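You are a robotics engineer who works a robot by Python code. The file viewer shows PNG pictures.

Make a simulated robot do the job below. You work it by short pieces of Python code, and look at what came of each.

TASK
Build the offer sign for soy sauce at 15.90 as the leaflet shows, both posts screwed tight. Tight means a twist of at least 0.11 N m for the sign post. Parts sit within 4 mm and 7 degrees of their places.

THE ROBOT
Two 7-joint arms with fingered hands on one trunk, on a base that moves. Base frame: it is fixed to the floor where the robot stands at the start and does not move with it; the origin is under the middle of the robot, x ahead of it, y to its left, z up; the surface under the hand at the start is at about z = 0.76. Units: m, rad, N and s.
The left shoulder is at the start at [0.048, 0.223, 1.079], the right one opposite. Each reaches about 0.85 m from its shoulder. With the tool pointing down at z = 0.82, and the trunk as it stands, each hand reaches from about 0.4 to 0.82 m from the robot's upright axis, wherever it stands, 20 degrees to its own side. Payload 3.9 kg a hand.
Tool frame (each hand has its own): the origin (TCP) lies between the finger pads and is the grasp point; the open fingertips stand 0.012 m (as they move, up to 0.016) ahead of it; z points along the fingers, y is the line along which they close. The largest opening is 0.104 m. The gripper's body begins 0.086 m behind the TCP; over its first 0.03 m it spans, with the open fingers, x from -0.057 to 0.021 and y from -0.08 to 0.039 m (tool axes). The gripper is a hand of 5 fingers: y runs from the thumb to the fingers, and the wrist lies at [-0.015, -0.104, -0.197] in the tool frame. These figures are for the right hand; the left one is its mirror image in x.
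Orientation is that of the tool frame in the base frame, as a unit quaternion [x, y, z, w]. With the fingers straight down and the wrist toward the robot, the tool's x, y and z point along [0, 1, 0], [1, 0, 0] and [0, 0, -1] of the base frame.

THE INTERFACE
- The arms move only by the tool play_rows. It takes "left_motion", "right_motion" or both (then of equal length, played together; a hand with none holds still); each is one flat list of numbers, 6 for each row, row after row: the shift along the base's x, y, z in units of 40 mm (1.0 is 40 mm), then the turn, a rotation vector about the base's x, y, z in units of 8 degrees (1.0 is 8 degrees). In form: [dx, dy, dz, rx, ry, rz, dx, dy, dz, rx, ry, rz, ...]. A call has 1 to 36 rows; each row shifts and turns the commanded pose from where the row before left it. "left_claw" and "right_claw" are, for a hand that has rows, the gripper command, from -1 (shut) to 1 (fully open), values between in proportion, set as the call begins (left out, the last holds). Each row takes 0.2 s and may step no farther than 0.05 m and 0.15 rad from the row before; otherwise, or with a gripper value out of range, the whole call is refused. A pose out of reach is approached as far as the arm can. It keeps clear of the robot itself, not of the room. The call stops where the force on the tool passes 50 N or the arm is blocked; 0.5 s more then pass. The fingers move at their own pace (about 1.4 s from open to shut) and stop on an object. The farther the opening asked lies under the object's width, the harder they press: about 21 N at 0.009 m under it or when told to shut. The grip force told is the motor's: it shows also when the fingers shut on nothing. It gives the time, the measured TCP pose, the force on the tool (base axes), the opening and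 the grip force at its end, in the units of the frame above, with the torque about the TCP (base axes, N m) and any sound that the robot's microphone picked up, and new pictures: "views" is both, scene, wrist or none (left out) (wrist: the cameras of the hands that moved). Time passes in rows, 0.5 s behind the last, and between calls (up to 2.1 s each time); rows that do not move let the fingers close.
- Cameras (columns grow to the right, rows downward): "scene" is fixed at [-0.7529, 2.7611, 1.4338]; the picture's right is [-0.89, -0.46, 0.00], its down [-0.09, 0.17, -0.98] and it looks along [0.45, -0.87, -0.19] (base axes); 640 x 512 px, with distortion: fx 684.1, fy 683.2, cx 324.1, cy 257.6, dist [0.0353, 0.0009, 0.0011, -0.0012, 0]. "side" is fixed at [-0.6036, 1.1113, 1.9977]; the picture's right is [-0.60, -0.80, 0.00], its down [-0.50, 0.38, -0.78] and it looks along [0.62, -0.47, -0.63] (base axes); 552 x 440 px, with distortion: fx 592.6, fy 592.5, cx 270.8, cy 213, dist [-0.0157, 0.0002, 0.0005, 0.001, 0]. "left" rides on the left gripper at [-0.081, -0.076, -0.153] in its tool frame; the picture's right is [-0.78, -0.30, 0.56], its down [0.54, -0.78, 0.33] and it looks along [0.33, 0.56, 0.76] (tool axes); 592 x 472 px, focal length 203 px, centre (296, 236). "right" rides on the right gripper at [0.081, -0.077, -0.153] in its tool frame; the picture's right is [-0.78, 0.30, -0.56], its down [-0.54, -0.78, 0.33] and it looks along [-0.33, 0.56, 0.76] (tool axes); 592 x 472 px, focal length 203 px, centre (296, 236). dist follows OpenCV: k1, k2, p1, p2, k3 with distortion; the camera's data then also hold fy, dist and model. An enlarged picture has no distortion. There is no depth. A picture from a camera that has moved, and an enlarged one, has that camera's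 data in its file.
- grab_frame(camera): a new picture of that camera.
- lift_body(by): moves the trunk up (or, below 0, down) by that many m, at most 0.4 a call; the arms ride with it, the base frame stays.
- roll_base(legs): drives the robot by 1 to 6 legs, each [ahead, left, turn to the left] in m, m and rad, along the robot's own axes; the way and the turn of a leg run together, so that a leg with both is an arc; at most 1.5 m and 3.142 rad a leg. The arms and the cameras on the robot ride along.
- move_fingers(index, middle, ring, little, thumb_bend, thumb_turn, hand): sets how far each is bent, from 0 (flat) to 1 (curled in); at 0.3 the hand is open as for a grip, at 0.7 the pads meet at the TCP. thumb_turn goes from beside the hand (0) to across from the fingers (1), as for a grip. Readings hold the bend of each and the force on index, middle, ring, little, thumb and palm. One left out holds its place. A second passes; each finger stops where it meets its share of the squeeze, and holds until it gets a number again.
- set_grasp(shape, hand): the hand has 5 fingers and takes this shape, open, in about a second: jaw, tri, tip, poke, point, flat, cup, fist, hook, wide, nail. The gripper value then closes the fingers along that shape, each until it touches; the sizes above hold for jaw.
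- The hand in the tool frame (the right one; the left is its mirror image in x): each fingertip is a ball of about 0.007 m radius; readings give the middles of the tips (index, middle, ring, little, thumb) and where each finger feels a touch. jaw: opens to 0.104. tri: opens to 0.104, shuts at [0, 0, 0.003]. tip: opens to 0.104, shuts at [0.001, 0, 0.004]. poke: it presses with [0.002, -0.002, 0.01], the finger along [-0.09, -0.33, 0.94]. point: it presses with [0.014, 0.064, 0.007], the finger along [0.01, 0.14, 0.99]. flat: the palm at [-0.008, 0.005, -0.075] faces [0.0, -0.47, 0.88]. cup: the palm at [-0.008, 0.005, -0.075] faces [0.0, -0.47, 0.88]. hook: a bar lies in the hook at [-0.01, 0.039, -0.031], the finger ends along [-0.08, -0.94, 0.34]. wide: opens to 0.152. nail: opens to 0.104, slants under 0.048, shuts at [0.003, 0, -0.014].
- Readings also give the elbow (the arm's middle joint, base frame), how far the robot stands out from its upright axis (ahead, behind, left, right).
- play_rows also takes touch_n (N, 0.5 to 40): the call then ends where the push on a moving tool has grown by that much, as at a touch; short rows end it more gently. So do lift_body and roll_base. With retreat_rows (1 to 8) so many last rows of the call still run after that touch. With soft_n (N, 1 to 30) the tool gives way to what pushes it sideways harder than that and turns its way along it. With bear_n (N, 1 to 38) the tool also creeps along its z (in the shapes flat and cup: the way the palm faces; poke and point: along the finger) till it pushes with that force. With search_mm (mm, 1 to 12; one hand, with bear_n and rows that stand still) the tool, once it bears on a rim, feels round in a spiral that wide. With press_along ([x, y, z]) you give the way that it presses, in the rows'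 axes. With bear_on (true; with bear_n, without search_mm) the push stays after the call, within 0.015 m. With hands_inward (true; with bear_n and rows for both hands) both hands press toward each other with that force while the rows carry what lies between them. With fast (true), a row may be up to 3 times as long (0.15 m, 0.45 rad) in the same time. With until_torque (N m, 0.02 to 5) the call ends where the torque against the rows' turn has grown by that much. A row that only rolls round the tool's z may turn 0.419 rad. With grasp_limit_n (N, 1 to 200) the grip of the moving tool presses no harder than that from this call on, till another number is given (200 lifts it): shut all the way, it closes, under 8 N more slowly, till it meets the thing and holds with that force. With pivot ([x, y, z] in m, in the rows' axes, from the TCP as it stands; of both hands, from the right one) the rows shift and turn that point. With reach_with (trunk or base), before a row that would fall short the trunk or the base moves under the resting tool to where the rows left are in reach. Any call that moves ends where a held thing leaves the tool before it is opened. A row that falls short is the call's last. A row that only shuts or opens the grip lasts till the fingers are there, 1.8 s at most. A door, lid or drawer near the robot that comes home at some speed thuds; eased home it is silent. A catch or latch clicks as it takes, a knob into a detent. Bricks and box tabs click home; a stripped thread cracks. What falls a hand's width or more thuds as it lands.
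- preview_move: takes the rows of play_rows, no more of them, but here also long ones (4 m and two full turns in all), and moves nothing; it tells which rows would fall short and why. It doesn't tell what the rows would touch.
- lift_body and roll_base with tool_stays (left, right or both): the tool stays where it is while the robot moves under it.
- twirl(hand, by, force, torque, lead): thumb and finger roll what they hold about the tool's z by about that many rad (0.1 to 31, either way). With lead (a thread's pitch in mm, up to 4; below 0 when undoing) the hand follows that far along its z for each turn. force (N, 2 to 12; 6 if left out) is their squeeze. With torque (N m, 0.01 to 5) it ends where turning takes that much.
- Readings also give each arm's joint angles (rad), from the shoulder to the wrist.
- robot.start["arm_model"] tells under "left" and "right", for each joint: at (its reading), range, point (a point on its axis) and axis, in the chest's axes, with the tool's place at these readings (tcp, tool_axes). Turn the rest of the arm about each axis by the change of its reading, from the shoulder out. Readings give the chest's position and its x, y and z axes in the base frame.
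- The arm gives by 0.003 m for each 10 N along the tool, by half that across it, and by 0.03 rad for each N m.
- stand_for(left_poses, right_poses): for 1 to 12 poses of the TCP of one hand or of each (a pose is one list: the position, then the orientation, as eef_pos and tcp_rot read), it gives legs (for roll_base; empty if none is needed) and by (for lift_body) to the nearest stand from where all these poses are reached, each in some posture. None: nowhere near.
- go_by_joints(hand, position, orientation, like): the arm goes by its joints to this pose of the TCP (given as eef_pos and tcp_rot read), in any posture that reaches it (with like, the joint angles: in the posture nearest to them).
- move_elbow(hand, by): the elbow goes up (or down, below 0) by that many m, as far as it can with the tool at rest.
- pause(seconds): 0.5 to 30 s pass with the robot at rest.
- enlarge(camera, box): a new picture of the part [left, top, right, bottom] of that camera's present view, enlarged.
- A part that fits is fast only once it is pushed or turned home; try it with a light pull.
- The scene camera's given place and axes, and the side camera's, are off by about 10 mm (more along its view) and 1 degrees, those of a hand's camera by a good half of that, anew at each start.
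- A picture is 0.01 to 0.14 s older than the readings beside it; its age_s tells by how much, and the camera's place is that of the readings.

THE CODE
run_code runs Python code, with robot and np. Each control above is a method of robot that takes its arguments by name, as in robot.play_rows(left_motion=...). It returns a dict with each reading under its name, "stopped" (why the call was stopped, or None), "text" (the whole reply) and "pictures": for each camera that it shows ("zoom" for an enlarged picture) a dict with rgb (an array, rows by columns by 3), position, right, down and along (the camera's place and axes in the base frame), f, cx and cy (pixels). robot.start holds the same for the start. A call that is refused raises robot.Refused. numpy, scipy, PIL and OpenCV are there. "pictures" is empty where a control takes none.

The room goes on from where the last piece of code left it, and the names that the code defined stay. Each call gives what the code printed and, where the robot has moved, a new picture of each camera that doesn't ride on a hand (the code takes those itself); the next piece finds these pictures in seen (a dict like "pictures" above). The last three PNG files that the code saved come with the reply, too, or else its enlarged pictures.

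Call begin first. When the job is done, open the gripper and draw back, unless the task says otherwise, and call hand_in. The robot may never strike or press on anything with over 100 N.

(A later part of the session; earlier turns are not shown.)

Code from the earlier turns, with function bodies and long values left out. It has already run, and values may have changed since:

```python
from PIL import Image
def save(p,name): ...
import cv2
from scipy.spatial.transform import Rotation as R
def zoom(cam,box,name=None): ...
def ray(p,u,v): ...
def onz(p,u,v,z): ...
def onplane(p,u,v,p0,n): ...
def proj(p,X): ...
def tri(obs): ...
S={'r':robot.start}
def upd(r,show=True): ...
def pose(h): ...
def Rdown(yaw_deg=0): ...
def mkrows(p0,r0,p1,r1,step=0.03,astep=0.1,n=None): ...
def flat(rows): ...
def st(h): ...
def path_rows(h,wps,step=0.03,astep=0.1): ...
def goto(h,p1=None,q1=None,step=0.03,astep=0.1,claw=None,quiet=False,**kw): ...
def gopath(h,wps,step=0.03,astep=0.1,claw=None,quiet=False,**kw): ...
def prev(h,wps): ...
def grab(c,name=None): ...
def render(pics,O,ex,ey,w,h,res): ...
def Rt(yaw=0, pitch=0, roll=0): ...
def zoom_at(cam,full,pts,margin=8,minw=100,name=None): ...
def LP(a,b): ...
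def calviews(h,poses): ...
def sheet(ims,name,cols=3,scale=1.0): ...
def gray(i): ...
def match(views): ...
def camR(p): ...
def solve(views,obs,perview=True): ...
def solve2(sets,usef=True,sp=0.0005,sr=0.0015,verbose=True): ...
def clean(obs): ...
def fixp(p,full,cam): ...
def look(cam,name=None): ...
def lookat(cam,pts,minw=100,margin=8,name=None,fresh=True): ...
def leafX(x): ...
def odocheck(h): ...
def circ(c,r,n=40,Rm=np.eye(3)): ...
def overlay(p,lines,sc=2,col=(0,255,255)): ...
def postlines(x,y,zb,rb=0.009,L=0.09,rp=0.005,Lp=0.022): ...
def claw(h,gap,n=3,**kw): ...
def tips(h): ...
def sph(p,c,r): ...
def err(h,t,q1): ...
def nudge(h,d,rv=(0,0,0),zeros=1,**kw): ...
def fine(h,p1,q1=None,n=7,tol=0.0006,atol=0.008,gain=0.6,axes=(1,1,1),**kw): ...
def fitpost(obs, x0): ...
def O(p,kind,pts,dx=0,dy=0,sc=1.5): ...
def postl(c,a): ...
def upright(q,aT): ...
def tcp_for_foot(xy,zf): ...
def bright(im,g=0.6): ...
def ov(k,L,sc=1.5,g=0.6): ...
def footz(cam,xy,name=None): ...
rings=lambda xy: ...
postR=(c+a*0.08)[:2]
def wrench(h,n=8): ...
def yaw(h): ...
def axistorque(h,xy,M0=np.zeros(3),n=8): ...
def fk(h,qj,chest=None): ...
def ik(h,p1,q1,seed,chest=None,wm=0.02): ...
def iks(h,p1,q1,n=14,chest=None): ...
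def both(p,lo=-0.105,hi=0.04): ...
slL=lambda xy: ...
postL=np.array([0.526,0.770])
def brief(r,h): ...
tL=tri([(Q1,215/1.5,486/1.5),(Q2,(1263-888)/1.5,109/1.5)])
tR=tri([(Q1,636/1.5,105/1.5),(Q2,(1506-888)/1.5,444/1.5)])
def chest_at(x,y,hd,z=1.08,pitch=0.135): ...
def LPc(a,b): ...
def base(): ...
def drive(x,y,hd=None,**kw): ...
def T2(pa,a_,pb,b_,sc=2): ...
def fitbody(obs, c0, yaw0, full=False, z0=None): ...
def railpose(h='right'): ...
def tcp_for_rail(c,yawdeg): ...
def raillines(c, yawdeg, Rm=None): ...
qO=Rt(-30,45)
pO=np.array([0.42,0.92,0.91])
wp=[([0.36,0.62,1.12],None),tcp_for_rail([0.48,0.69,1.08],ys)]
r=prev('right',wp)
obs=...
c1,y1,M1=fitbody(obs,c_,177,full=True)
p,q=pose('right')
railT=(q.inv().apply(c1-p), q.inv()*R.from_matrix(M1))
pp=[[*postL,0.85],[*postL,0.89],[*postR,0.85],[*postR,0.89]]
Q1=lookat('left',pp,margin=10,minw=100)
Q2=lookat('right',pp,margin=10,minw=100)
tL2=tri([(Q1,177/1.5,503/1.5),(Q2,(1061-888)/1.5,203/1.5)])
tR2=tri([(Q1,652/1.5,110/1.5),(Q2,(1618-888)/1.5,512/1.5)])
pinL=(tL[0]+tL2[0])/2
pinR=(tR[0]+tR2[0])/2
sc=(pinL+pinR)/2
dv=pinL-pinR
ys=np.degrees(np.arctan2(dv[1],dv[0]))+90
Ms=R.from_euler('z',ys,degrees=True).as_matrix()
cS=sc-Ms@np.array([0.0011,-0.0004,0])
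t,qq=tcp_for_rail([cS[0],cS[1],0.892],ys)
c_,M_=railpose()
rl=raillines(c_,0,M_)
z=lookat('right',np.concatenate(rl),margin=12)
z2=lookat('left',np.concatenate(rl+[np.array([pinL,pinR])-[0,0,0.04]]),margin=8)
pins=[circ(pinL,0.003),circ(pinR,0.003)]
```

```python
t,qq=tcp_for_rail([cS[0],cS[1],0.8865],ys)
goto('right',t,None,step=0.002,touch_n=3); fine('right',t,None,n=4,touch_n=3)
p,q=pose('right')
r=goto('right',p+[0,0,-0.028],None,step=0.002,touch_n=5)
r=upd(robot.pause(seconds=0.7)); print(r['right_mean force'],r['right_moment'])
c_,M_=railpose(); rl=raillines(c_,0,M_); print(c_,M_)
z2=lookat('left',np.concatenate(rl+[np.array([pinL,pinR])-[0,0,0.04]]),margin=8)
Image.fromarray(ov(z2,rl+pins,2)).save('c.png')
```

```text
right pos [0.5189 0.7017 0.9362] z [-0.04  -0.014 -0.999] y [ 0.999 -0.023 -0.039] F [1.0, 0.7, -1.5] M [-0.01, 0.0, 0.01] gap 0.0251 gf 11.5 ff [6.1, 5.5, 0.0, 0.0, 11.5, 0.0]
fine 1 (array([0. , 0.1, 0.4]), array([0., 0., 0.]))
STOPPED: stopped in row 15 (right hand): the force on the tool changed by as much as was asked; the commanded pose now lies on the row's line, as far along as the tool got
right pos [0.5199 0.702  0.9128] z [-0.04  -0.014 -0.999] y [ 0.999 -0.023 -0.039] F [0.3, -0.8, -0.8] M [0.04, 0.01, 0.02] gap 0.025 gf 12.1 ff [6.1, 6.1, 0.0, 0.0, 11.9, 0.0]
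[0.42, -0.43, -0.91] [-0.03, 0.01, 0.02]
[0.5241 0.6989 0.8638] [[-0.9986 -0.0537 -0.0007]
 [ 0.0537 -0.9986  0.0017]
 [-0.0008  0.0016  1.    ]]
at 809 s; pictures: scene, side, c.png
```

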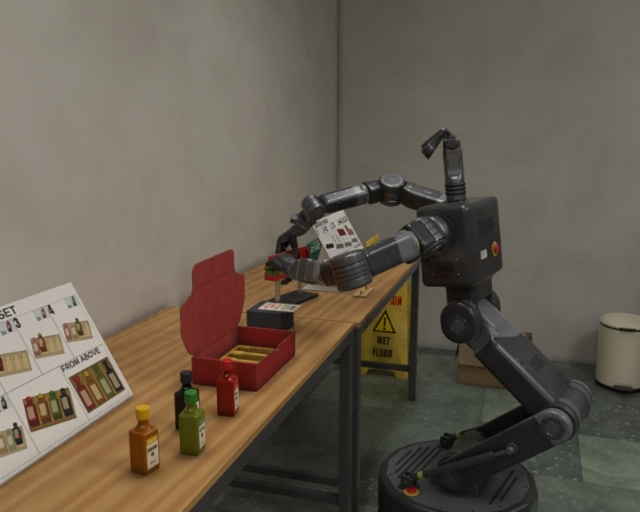

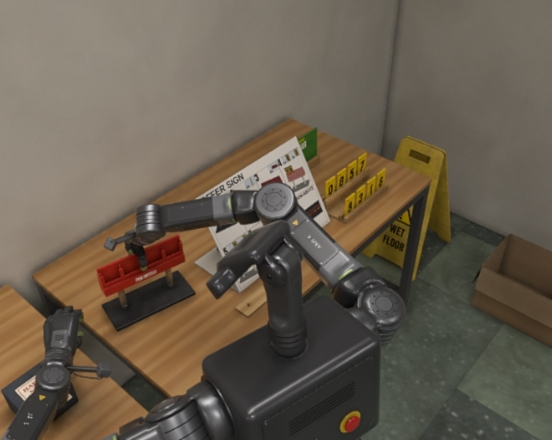

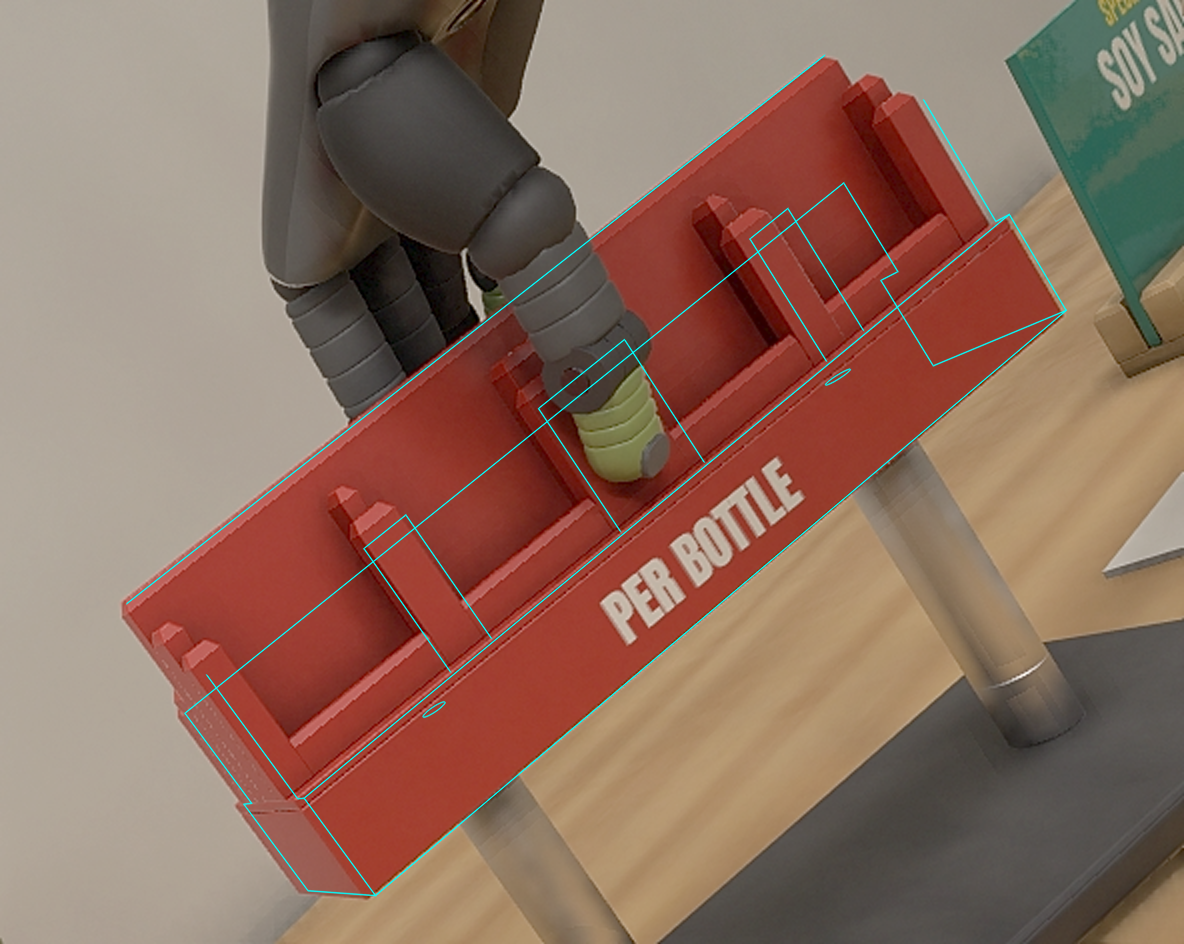

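```python
def sounds(r):
    for k,v in r.items():
        if not k.startswith(('left','right')) and k not in ('stopped','text','time_s','trunk travel left (down, up)','robot x, y, heading','stands out','chest position','chest axes','pictures'): print('EXTRA',k,v)
_upd0=upd
def upd(r,show=True):
    _upd0(r); sounds(r); return r
r=upd(robot.play_rows(right_motion=[0.]*6*12,bear_n=9,press_along=[0,0,-1])); st('right'); print(r['right_mean force']); print(railpose()[0])
r=upd(robot.pause(seconds=0.5)); st('right'); print(r['right_fingertips'])
c_,M_=railpose(); rl=raillines(c_,0,M_)
z3=lookat('left',np.concatenate(rl+[np.array([pinL,pinR])-[0,0,0.04]]),margin=8)
Image.fromarray(ov(z3,rl+pins,2)).save('c.png')
```

```text
right pos [0.5202 0.701  0.911 ] z [-0.034 -0.014 -0.999] y [ 0.999 -0.023 -0.034] F [-0.5, 0.3, 6.4] M [0.0, -0.02, 0.01] gap 0.025 gf 13.3 ff [6.3, 6.1, 0.0, 0.0, 13.1, 0.0]
[-0.56, 0.36, 5.56]
[0.5248 0.6981 0.8619]
right pos [0.5202 0.701  0.911 ] z [-0.034 -0.014 -0.999] y [ 0.999 -0.023 -0.034] F [-1.3, 0.2, 8.1] M [0.01, -0.03, -0.03] gap 0.025 gf 13.0 ff [6.2, 6.1, 0.1, 0.0, 13.1, 0.0]
[[0.006, 0.0227, 0.0044], [-0.0108, 0.0221, 0.0022], [-0.0266, 0.0591, -0.0003], [-0.0434, 0.0572, -0.0184], [0.0011, -0.0162, 0.0041]]
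at 812 s; pictures: scene, side, c.png
```

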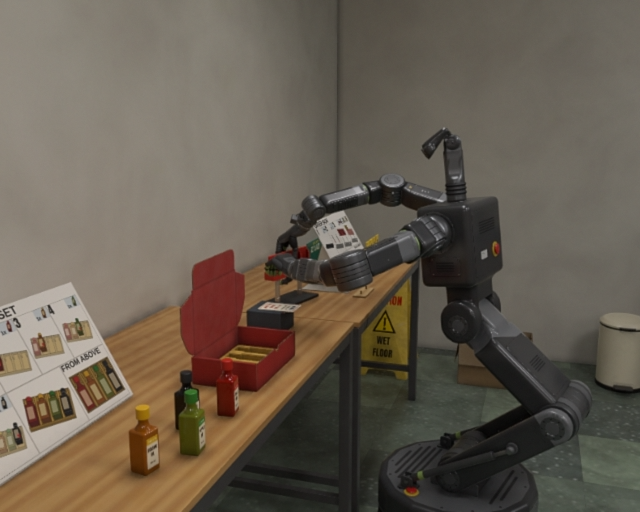

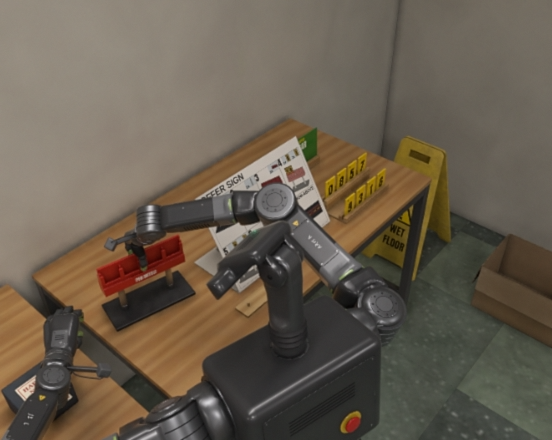

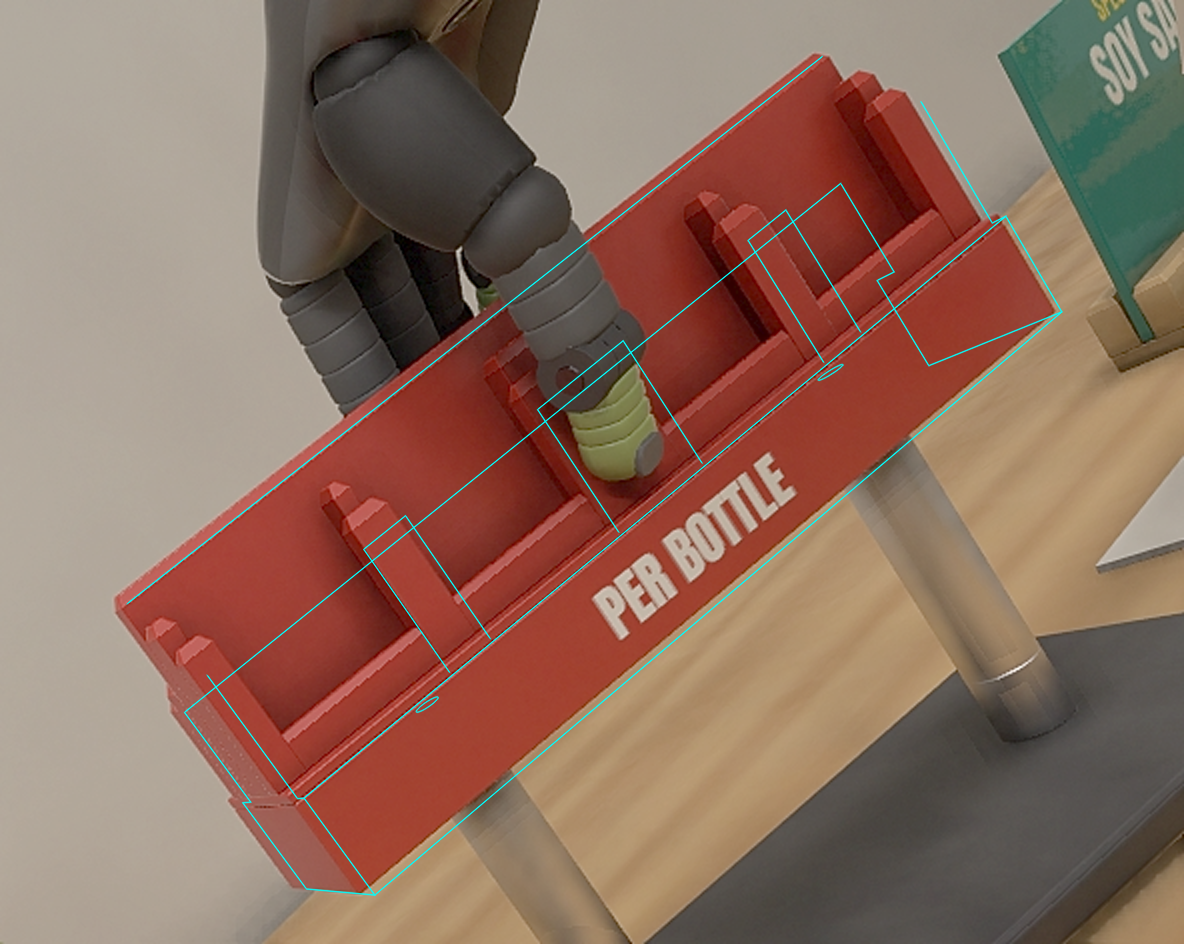

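```python
nudge('right',[0,0,0.002])
r=upd(robot.move_fingers(index=0.48,middle=0.48,thumb_bend=0.48,hand='right')); upd(robot.pause(seconds=1)); st('right')
p,q=pose('right'); goto('right',p+[0,0,0.08],None,step=0.01,touch_n=4)
goto('right',[0.57,0.62,1.05],Rt(-3),step=0.015)
wp=[([0.42,0.90,0.86],Rt(-32,62))]
r=prev('left',wp)
if 'every row' in r['text']: gopath('left',wp,step=0.01,astep=0.05,touch_n=4)
upd(robot.pause(seconds=0.7)); print(S['r']['left_elbow'])
cS[2]=0.863; rl=raillines(cS,ys)
z2=lookat('left',np.concatenate(rl+[np.array([pinL,pinR])-[0,0,0.05]]),margin=8); print(z2['position'])
z=lookat('right',np.concatenate(rl),margin=8); print(z['position'])
Image.fromarray(ov(z,[],2)).save('a.png'); Image.fromarray(ov(z2,[],2)).save('c.png')
```

```text
right pos [0.5202 0.7022 0.9089] z [-0.041 -0.015 -0.999] y [ 0.999 -0.023 -0.041] F [-0.4, 0.1, -0.4] M [0.01, 0.02, 0.02] gap 0.058 gf 0.0 ff [0.0, 0.1, 0.0, 0.0, 0.0, 0.1]
right pos [0.5199 0.7019 0.9892] z [-0.041 -0.015 -0.999] y [ 0.999 -0.023 -0.041] F [0.3, -0.9, 0.7] M [-0.04, -0.02, -0.01] gap 0.058 gf 0.0 ff [0.0, 0.0, 0.0, 0.0, 0.1, 0.0]
right pos [0.571  0.6205 1.0496] z [-0.007  0.004 -1.   ] y [ 0.999 -0.045 -0.007] F [0.0, 0.2, 0.6] M [-0.01, 0.01, -0.01] gap 0.058 gf 0.0 ff [0.0, 0.1, 0.0, 0.1, 0.0, 0.0]
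every row is in reach
left fingertips at the last pose, as now bent (base frame): [[0.427, 0.889, 0.874], [0.436, 0.903, 0.874], [0.442, 0.92, 0.876], [0.442, 0.937, 0.884], [0.415, 0.903, 0.844]]
STOPPED: stopped in row 6 (left hand): the force on the tool changed by as much as was asked; the commanded pose now lies on the row's line, as far along as the tool got
EXTRA the left wrist leant on something, up to 15 N 
EXTRA stopped in row 6 (left hand) the force on the tool changed by as much as was asked; the commanded pose now lies on the row's line, as far along as the tool got
left pos [0.4199 0.903  0.8707] z [ 0.735 -0.454 -0.504] y [ 0.428 -0.266  0.864] F [0.1, -0.2, 0.1] M [-0.01, 0.01, -0.01] gap 0.0225 gf 0.0 ff [0.0, 0.0, 0.0, 0.0, 0.0, 0.0]
EXTRA the left wrist leant on something, up to 7 N 
[-0.0007, 1.2043, 0.9609]
[0.2298 0.9226 0.8725]
[0.4928 0.702  1.2071]
at 824 s; pictures: scene, side, a.png, c.png
```

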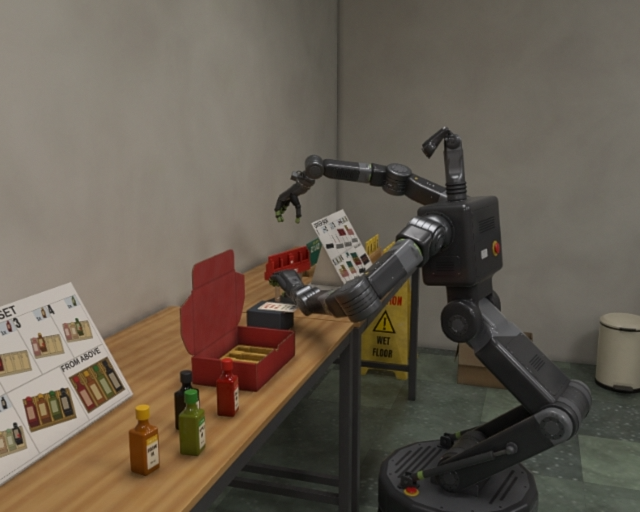

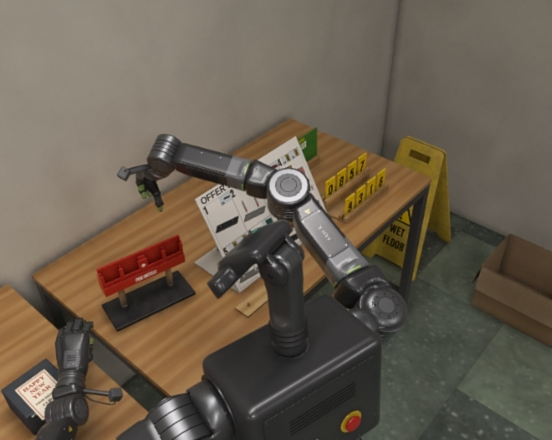

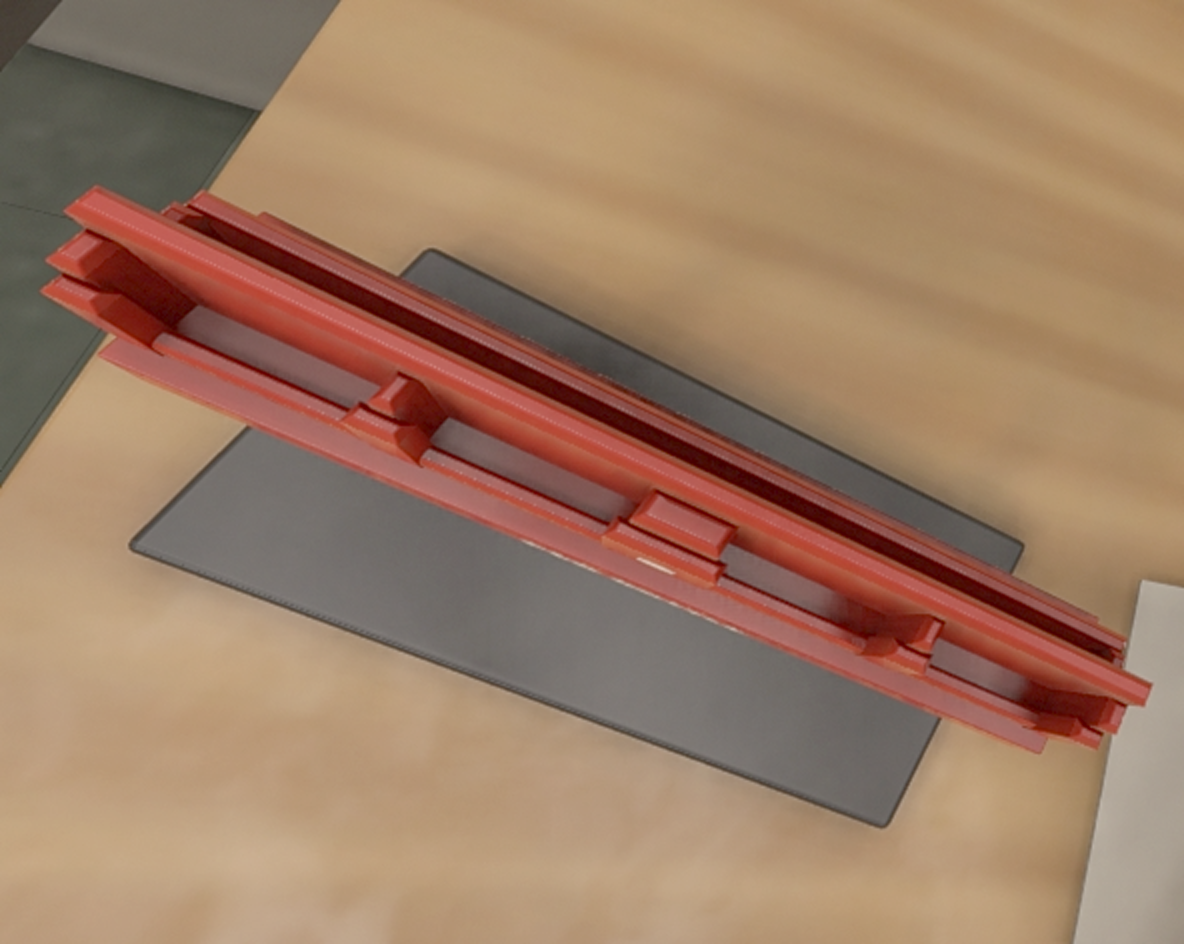

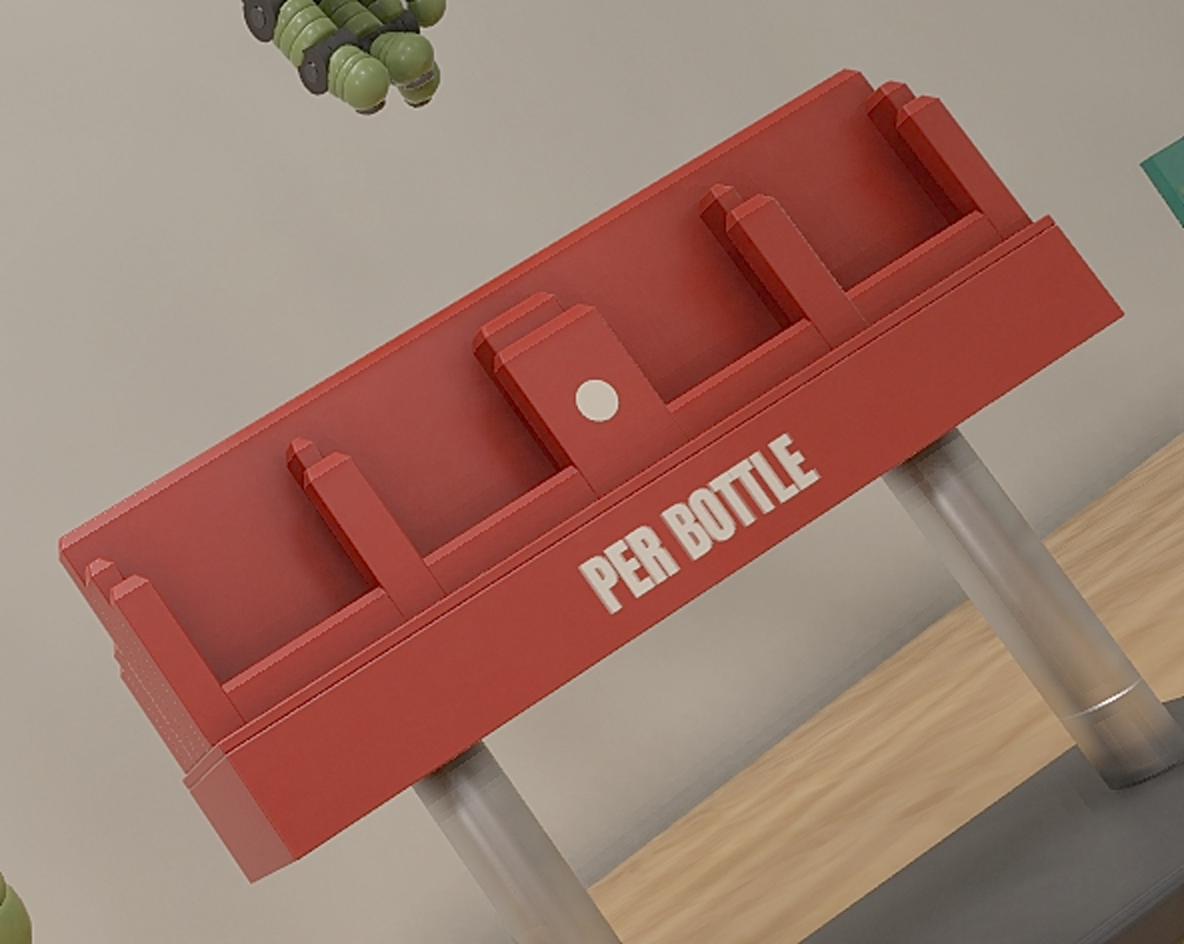

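```python
RS1,RS2=z,z2
p,q=pose('left')
goto('left',p+[0,0,0.07],None,step=0.015)
goto('left',[0.40,0.88,1.04],Rt(-20,20),step=0.02)
sheet([robot.start['pictures']['side']['rgb'][330:440,0:140],grab('side')['rgb'][330:440,0:140],robot.start['pictures']['scene']['rgb'][260:370,200:340],grab('scene')['rgb'][260:370,200:340]],'a.png',2,4)
```

```text
left pos [0.4209 0.9034 0.9407] z [ 0.729 -0.452 -0.514] y [ 0.438 -0.269  0.858] F [0.3, 0.1, -0.6] M [0.01, 0.01, 0.0] gap 0.0225 gf 0.1 ff [0.0, 0.0, 0.1, 0.0, 0.0, 0.0]
left pos [0.3996 0.8796 1.0386] z [ 0.321 -0.113 -0.94 ] y [ 0.882 -0.327  0.34 ] F [0.0, -0.4, 0.4] M [-0.02, -0.01, -0.01] gap 0.0225 gf 0.0 ff [0.0, 0.0, 0.1, 0.0, 0.0, 0.0]
at 829 s; pictures: scene, side, a.png
```

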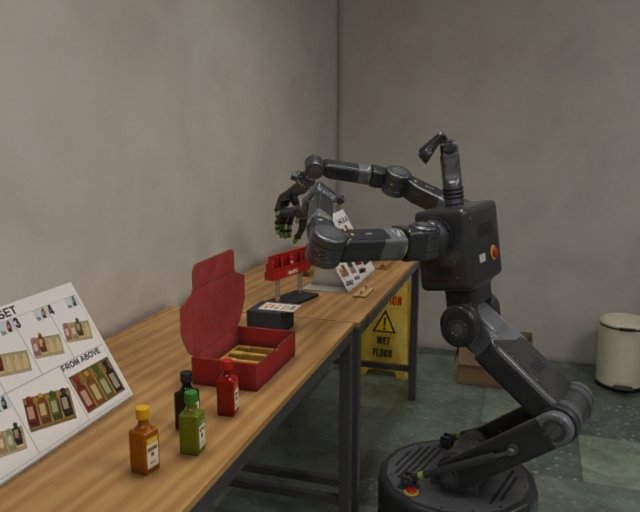

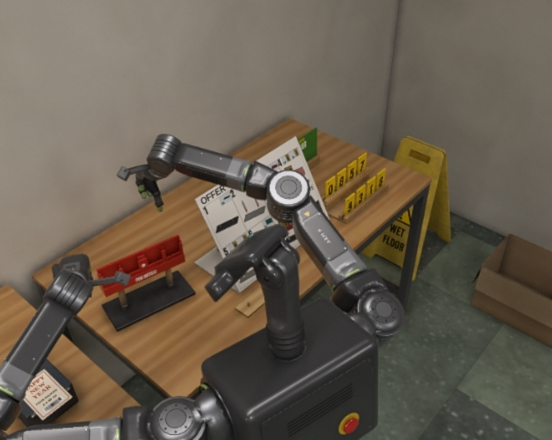

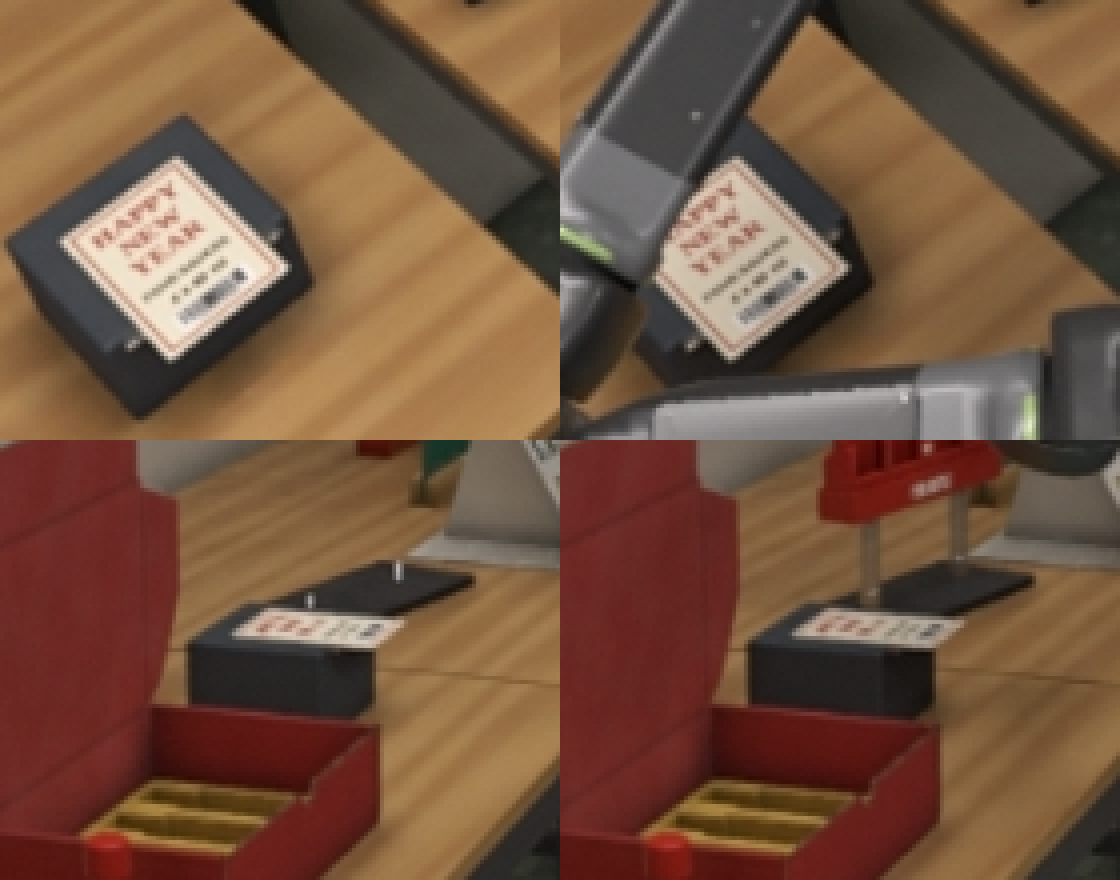

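```python
obs=[(RS2,(19.3,-116.5,0),297,859,2),(RS2,(-20.7,-116.5,0),251,883,2),(RS2,(19.3,116.5,0),1125,314,2),(RS2,(19.3,116.5,29),1050,217,2),(RS2,(19.3,-116.5,29),219,746,2),
     (RS1,(19.3,-116.5,29),99,354,2),(RS1,(19.3,116.5,29),1042,753,2),(RS1,(-20.7,-116.5,29),263,212,2)]
cS,ys2,MS=fitbody(obs,cS,ys)
def W(m): return cS+np.array(m,float)/1000@MS.T
def Lc(X): return ((X-cS)@MS*1000).round(1)
prs=dict(cw_L_front=((64,212),(59,549)),cw_R_front=((1143,706),(858,74)),endplateL=((41,291),(112,598)),endplateR=((1098,749),(936,101)),dot=((655,563),(597,400)),cpL=((602,541),(497,366)),cpR=((717,586),(593,310)),spL_l=((339,424),(307,483)),spL_r=((391,447),(350,461)))
for k,(a_,b_) in prs.items():
    X,e=T2(RS1,a_,RS2,b_); print(k,Lc(X),e)
def rect(p,O_,ex_,ey_,w,h,res,tick=10):
    im=bright(render([p],W(O_),MS@np.array(ex_),MS@np.array(ey_),w/1000,h/1000,res/1000)).copy()
    return im
def grid(im,x0,y0,res,sx=1,sy=1,step=10):
    H_,W_=im.shape[:2]
    for k in range(-200,200,step):
        x=int(round((k-x0)*sx/res)); y=int(round((k-y0)*sy/res))
        if 0<=x<W_: cv2.line(im,(x,0),(x,8),(0,255,255),1); cv2.putText(im,str(k),(x-12,22),0,0.4,(255,255,255),1); cv2.line(im,(x,H_-8),(x,H_),(0,255,255),1)
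        if 0<=y<H_: cv2.line(im,(0,y),(8,y),(0,255,255),1); cv2.putText(im,str(k),(10,y+4),0,0.4,(255,255,255),1)
    return im
rs=0.16
ims=[grid(rect(RS1,(-25,-128,zz_),(0,1,0),(1,0,0),256,50,rs),-128,-25,rs) for zz_ in (30,69)]
ims.append(grid(rect(RS2,(13.5,-128,90),(0,1,0),(0,0,-1),256,70,rs),-128,90,rs,1,-1))
Image.fromarray(np.concatenate(ims,0)).save('a.png')
```

```text
res [0.7 0.7 0.2 1.1 0.7 0.3 1.4 0.6]
c [0.5245 0.6996 0.8631] yaw 176.69 tilt deg [0. 0.]
cw_L_front [   3.3 -116.8   84.5] [0.51, 0.51]
cw_R_front [  2.8 117.2  83.8] [0.85, 0.85]
endplateL [  14.9 -116.7   66.9] [0.41, 0.41]
endplateR [ 14.5 117.5  65.9] [0.98, 0.98]
dot [15.   0.2 48.1] [0.19, 0.19]
cpL [ 15.3 -13.   66.3] [1.77, 1.77]
cpR [14.9 13.4 65.9] [1.02, 1.02]
spL_l [ 15.3 -66.   66. ] [0.94, 0.94]
spL_r [ 15.5 -55.8  65.2] [0.41, 0.41]
at 829 s; pictures: a.png
```

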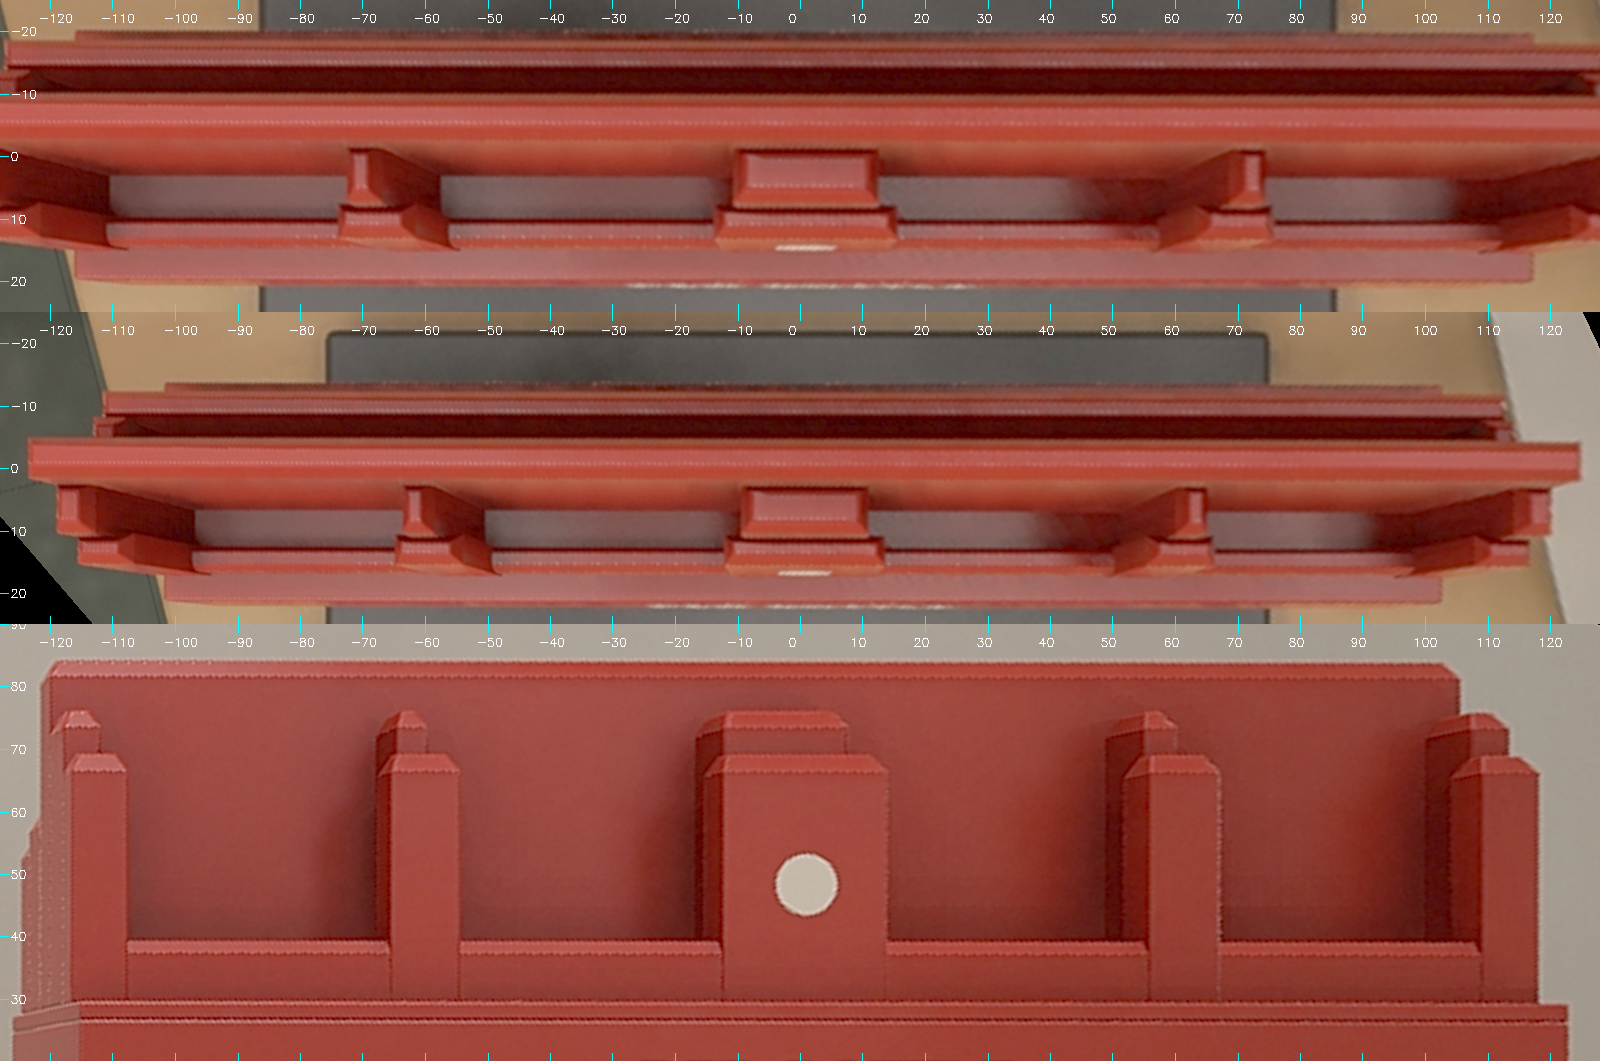

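```python
def rel(x,y,z):
    b=base(); return np.array([b[0],b[1],0])+R.from_euler('z',b[2]).apply([x,y,z])
def hd(): return np.degrees(base()[2])
def park(h):
    p,q=pose(h); sg=1 if h=='left' else -1
    t=rel(0.40,0.36 if h=='left' else -0.25,1.16)
    gopath(h,[([p[0],p[1],max(p[2],1.10)],None),(t,Rt(hd()+(5 if h=='left' else 0)))],step=0.02,quiet=True)
park('left'); park('right')
upd(robot.set_grasp(shape='tri',hand='right')); claw('right',0.03,n=2)
drive(-0.06,0.10,5)
rack=[[0.43,0.04,0.77],[0.48,-0.21,0.77],[0.52,0.05,0.88],[0.57,-0.19,0.88]]
goto('right',[0.42,-0.20,1.0],Rt(5,10),step=0.02); upd(robot.pause(seconds=0.7))
K1=lookat('right',rack,margin=8); Image.fromarray(ov(K1,[],2,0.8)).save('a.png')
goto('right',[0.52,-0.24,0.99],Rt(35),step=0.02); upd(robot.pause(seconds=0.7))
K2=lookat('right',rack,margin=8); Image.fromarray(ov(K2,[],2,0.8)).save('b.png')
```

```text
right pos [0.2608 0.413  1.1605] z [-0.004  0.004 -1.   ] y [ 0.998 -0.057 -0.004] F [-0.9, 0.1, -0.1] M [0.02, 0.0, 0.01] gap 0.0309 gf 0.0 ff [0.1, 0.0, 0.1, 0.0, 0.1, 0.0]
base [-0.0547  0.0888  0.097 ] [0.462, 0.415, 0.6, 0.566]
right pos [ 0.4196 -0.1998  0.9999] z [ 0.167  0.015 -0.986] y [0.982 0.089 0.168] F [-0.7, 0.3, 0.2] M [-0.01, -0.02, -0.04] gap 0.031 gf 0.0 ff [0.0, 0.0, 0.1, 0.0, 0.0, 0.0]
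right pos [ 0.5209 -0.2393  0.9902] z [ 0.002  0.004 -1.   ] y [0.819 0.573 0.004] F [0.7, 0.9, -0.6] M [0.0, -0.03, 0.0] gap 0.031 gf 0.0 ff [0.0, 0.1, 0.0, 0.0, 0.0, 0.0]
at 851 s; pictures: scene, side, a.png, b.png
```

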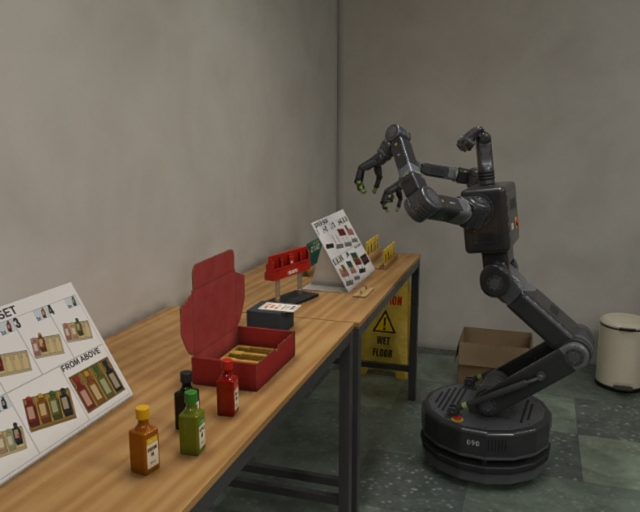

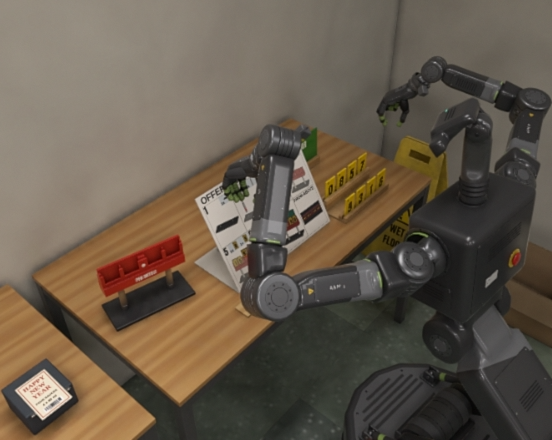

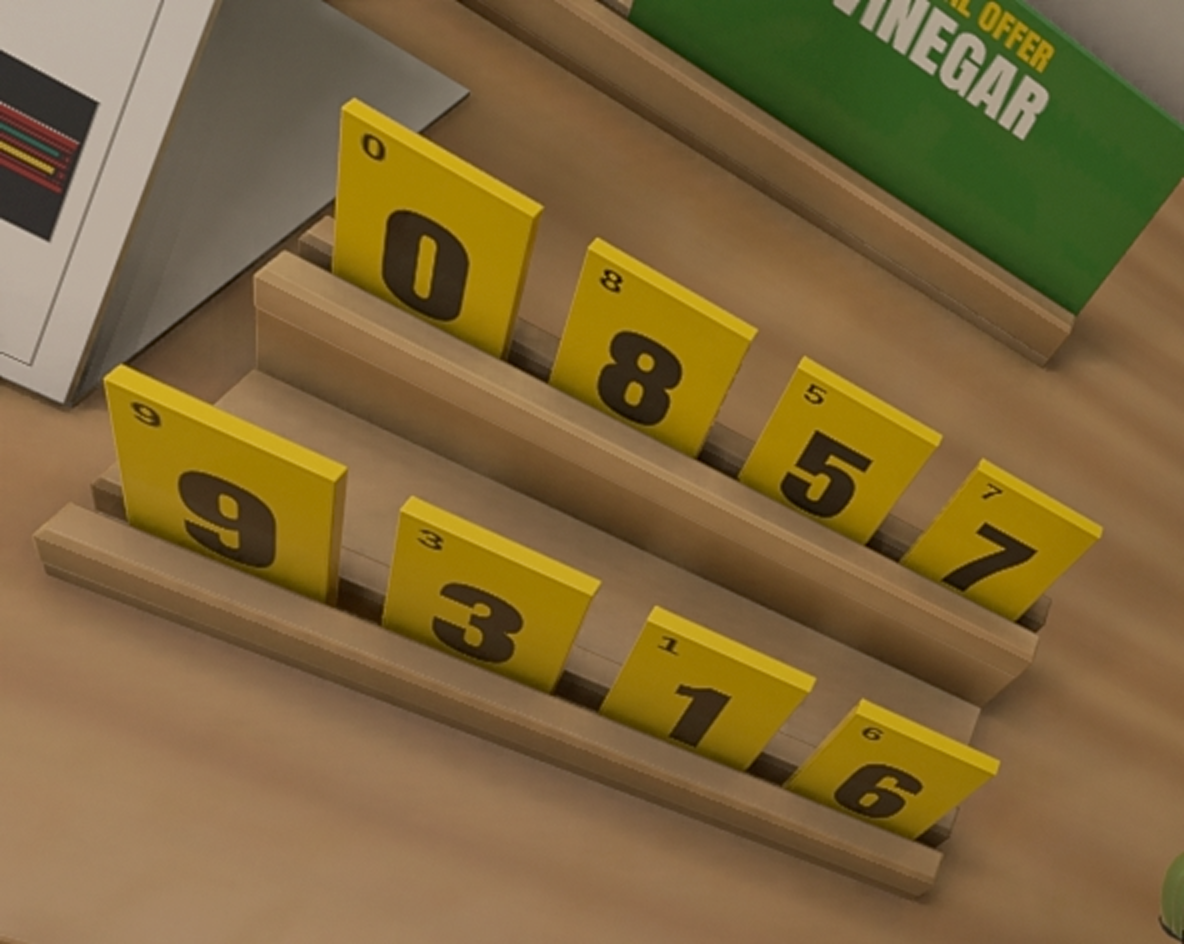

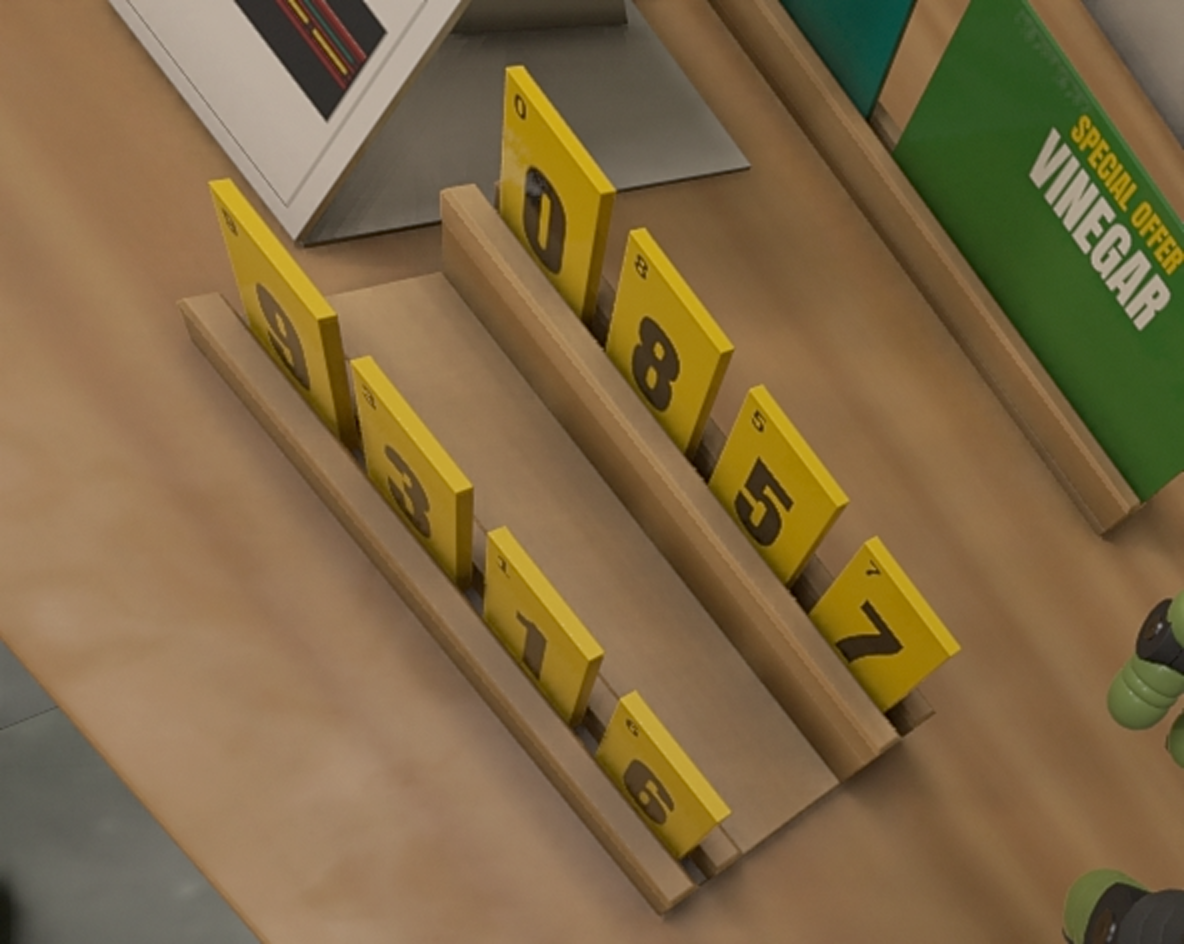

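```python
cp={'0':[((342,109),(506,68)),((354,98),(522,66)),((533,219),(600,195)),((543,206),(615,191))],
    '5':[((799,366),(751,390)),((806,356),(765,386)),((933,448),(835,507)),((942,437),(849,501))],
    '9':[((105,377),(209,183)),((120,365),(227,180)),((334,481),(319,320)),((347,467),(337,316))],
    '1':[((648,618),(489,533)),((656,606),(505,528)),((806,692),(588,662)),((815,679),(604,655))]}
CARD={}
for k,v in cp.items():
    Xs=[T2(K1,a_,K2,b_) for a_,b_ in v]; P_=np.array([x for x,e in Xs])
    u=P_[0]+P_[1]-P_[2]-P_[3]; ctr=P_.mean(0); yw=np.degrees(np.arctan2(u[1],u[0]))-90
    nn=np.array([np.cos(np.radians(yw)),np.sin(np.radians(yw)),0])
    print(k,ctr,'yaw %.1f'%yw,'w %.1f'%(np.linalg.norm(u)*500),'t',((P_[1]-P_[0])@nn*1000).round(1),((P_[3]-P_[2])@nn*1000).round(1),[e[0] for x,e in Xs])
    CARD[k]=ctr
print(np.degrees(np.arctan2(*(CARD['9']-CARD['1'])[[1,0]]))-90,np.degrees(np.arctan2(*(CARD['0']-CARD['5'])[[1,0]]))-90)
print('rack',T2(K1,(68,502),K2,(222,293)),T2(K1,(286,250),K2,(476,183)),T2(K1,(255,370),K2,(442,274)))
def cardlines(c,Rm,w=0.045,t=0.005,h=0.08):
    # c: middle of the top face; Rm columns: thickness way (away from the reader), left, up
    P_=lambda a,b,z_: c+Rm@np.array([a*t/2,b*w/2,-z_*h])
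    return [[P_(-1,1,0),P_(1,1,0),P_(1,-1,0),P_(-1,-1,0),P_(-1,1,0),P_(-1,1,1),P_(-1,-1,1),P_(-1,-1,0)],[P_(1,1,0),P_(1,1,1),P_(-1,1,1)]]
Rz=lambda d:R.from_euler('z',d,degrees=True).as_matrix()
Ls=sum([cardlines(CARD[k],Rz(11.4)) for k in CARD],[])
sheet([ov(k,Ls,1.5,0.8) for k in (K1,K2)],'a.png',2)
```

```text
0 [0.525  0.0212 0.876 ] yaw 10.8 w 45.8 t 5.0 5.0 [0.48, 0.33, 0.38, 0.12]
5 [ 0.5483 -0.0962  0.8757] yaw 10.0 w 45.0 t 5.2 4.3 [0.32, 0.3, 0.46, 0.51]
9 [0.4469 0.006  0.8456] yaw 11.7 w 45.3 t 4.1 4.4 [0.2, 0.21, 0.42, 0.24]
1 [ 0.47   -0.1116  0.8454] yaw 11.0 w 45.4 t 4.4 4.4 [0.33, 0.26, 0.13, 0.14]
11.09358316178924 11.227153342866771
rack (array([0.4372, 0.0405, 0.7799]), [0.45, 0.45]) (array([0.5147, 0.0535, 0.8141]), [0.54, 0.54]) (array([0.5033, 0.0524, 0.7669]), [0.25, 0.25])
at 851 s; pictures: a.png
```

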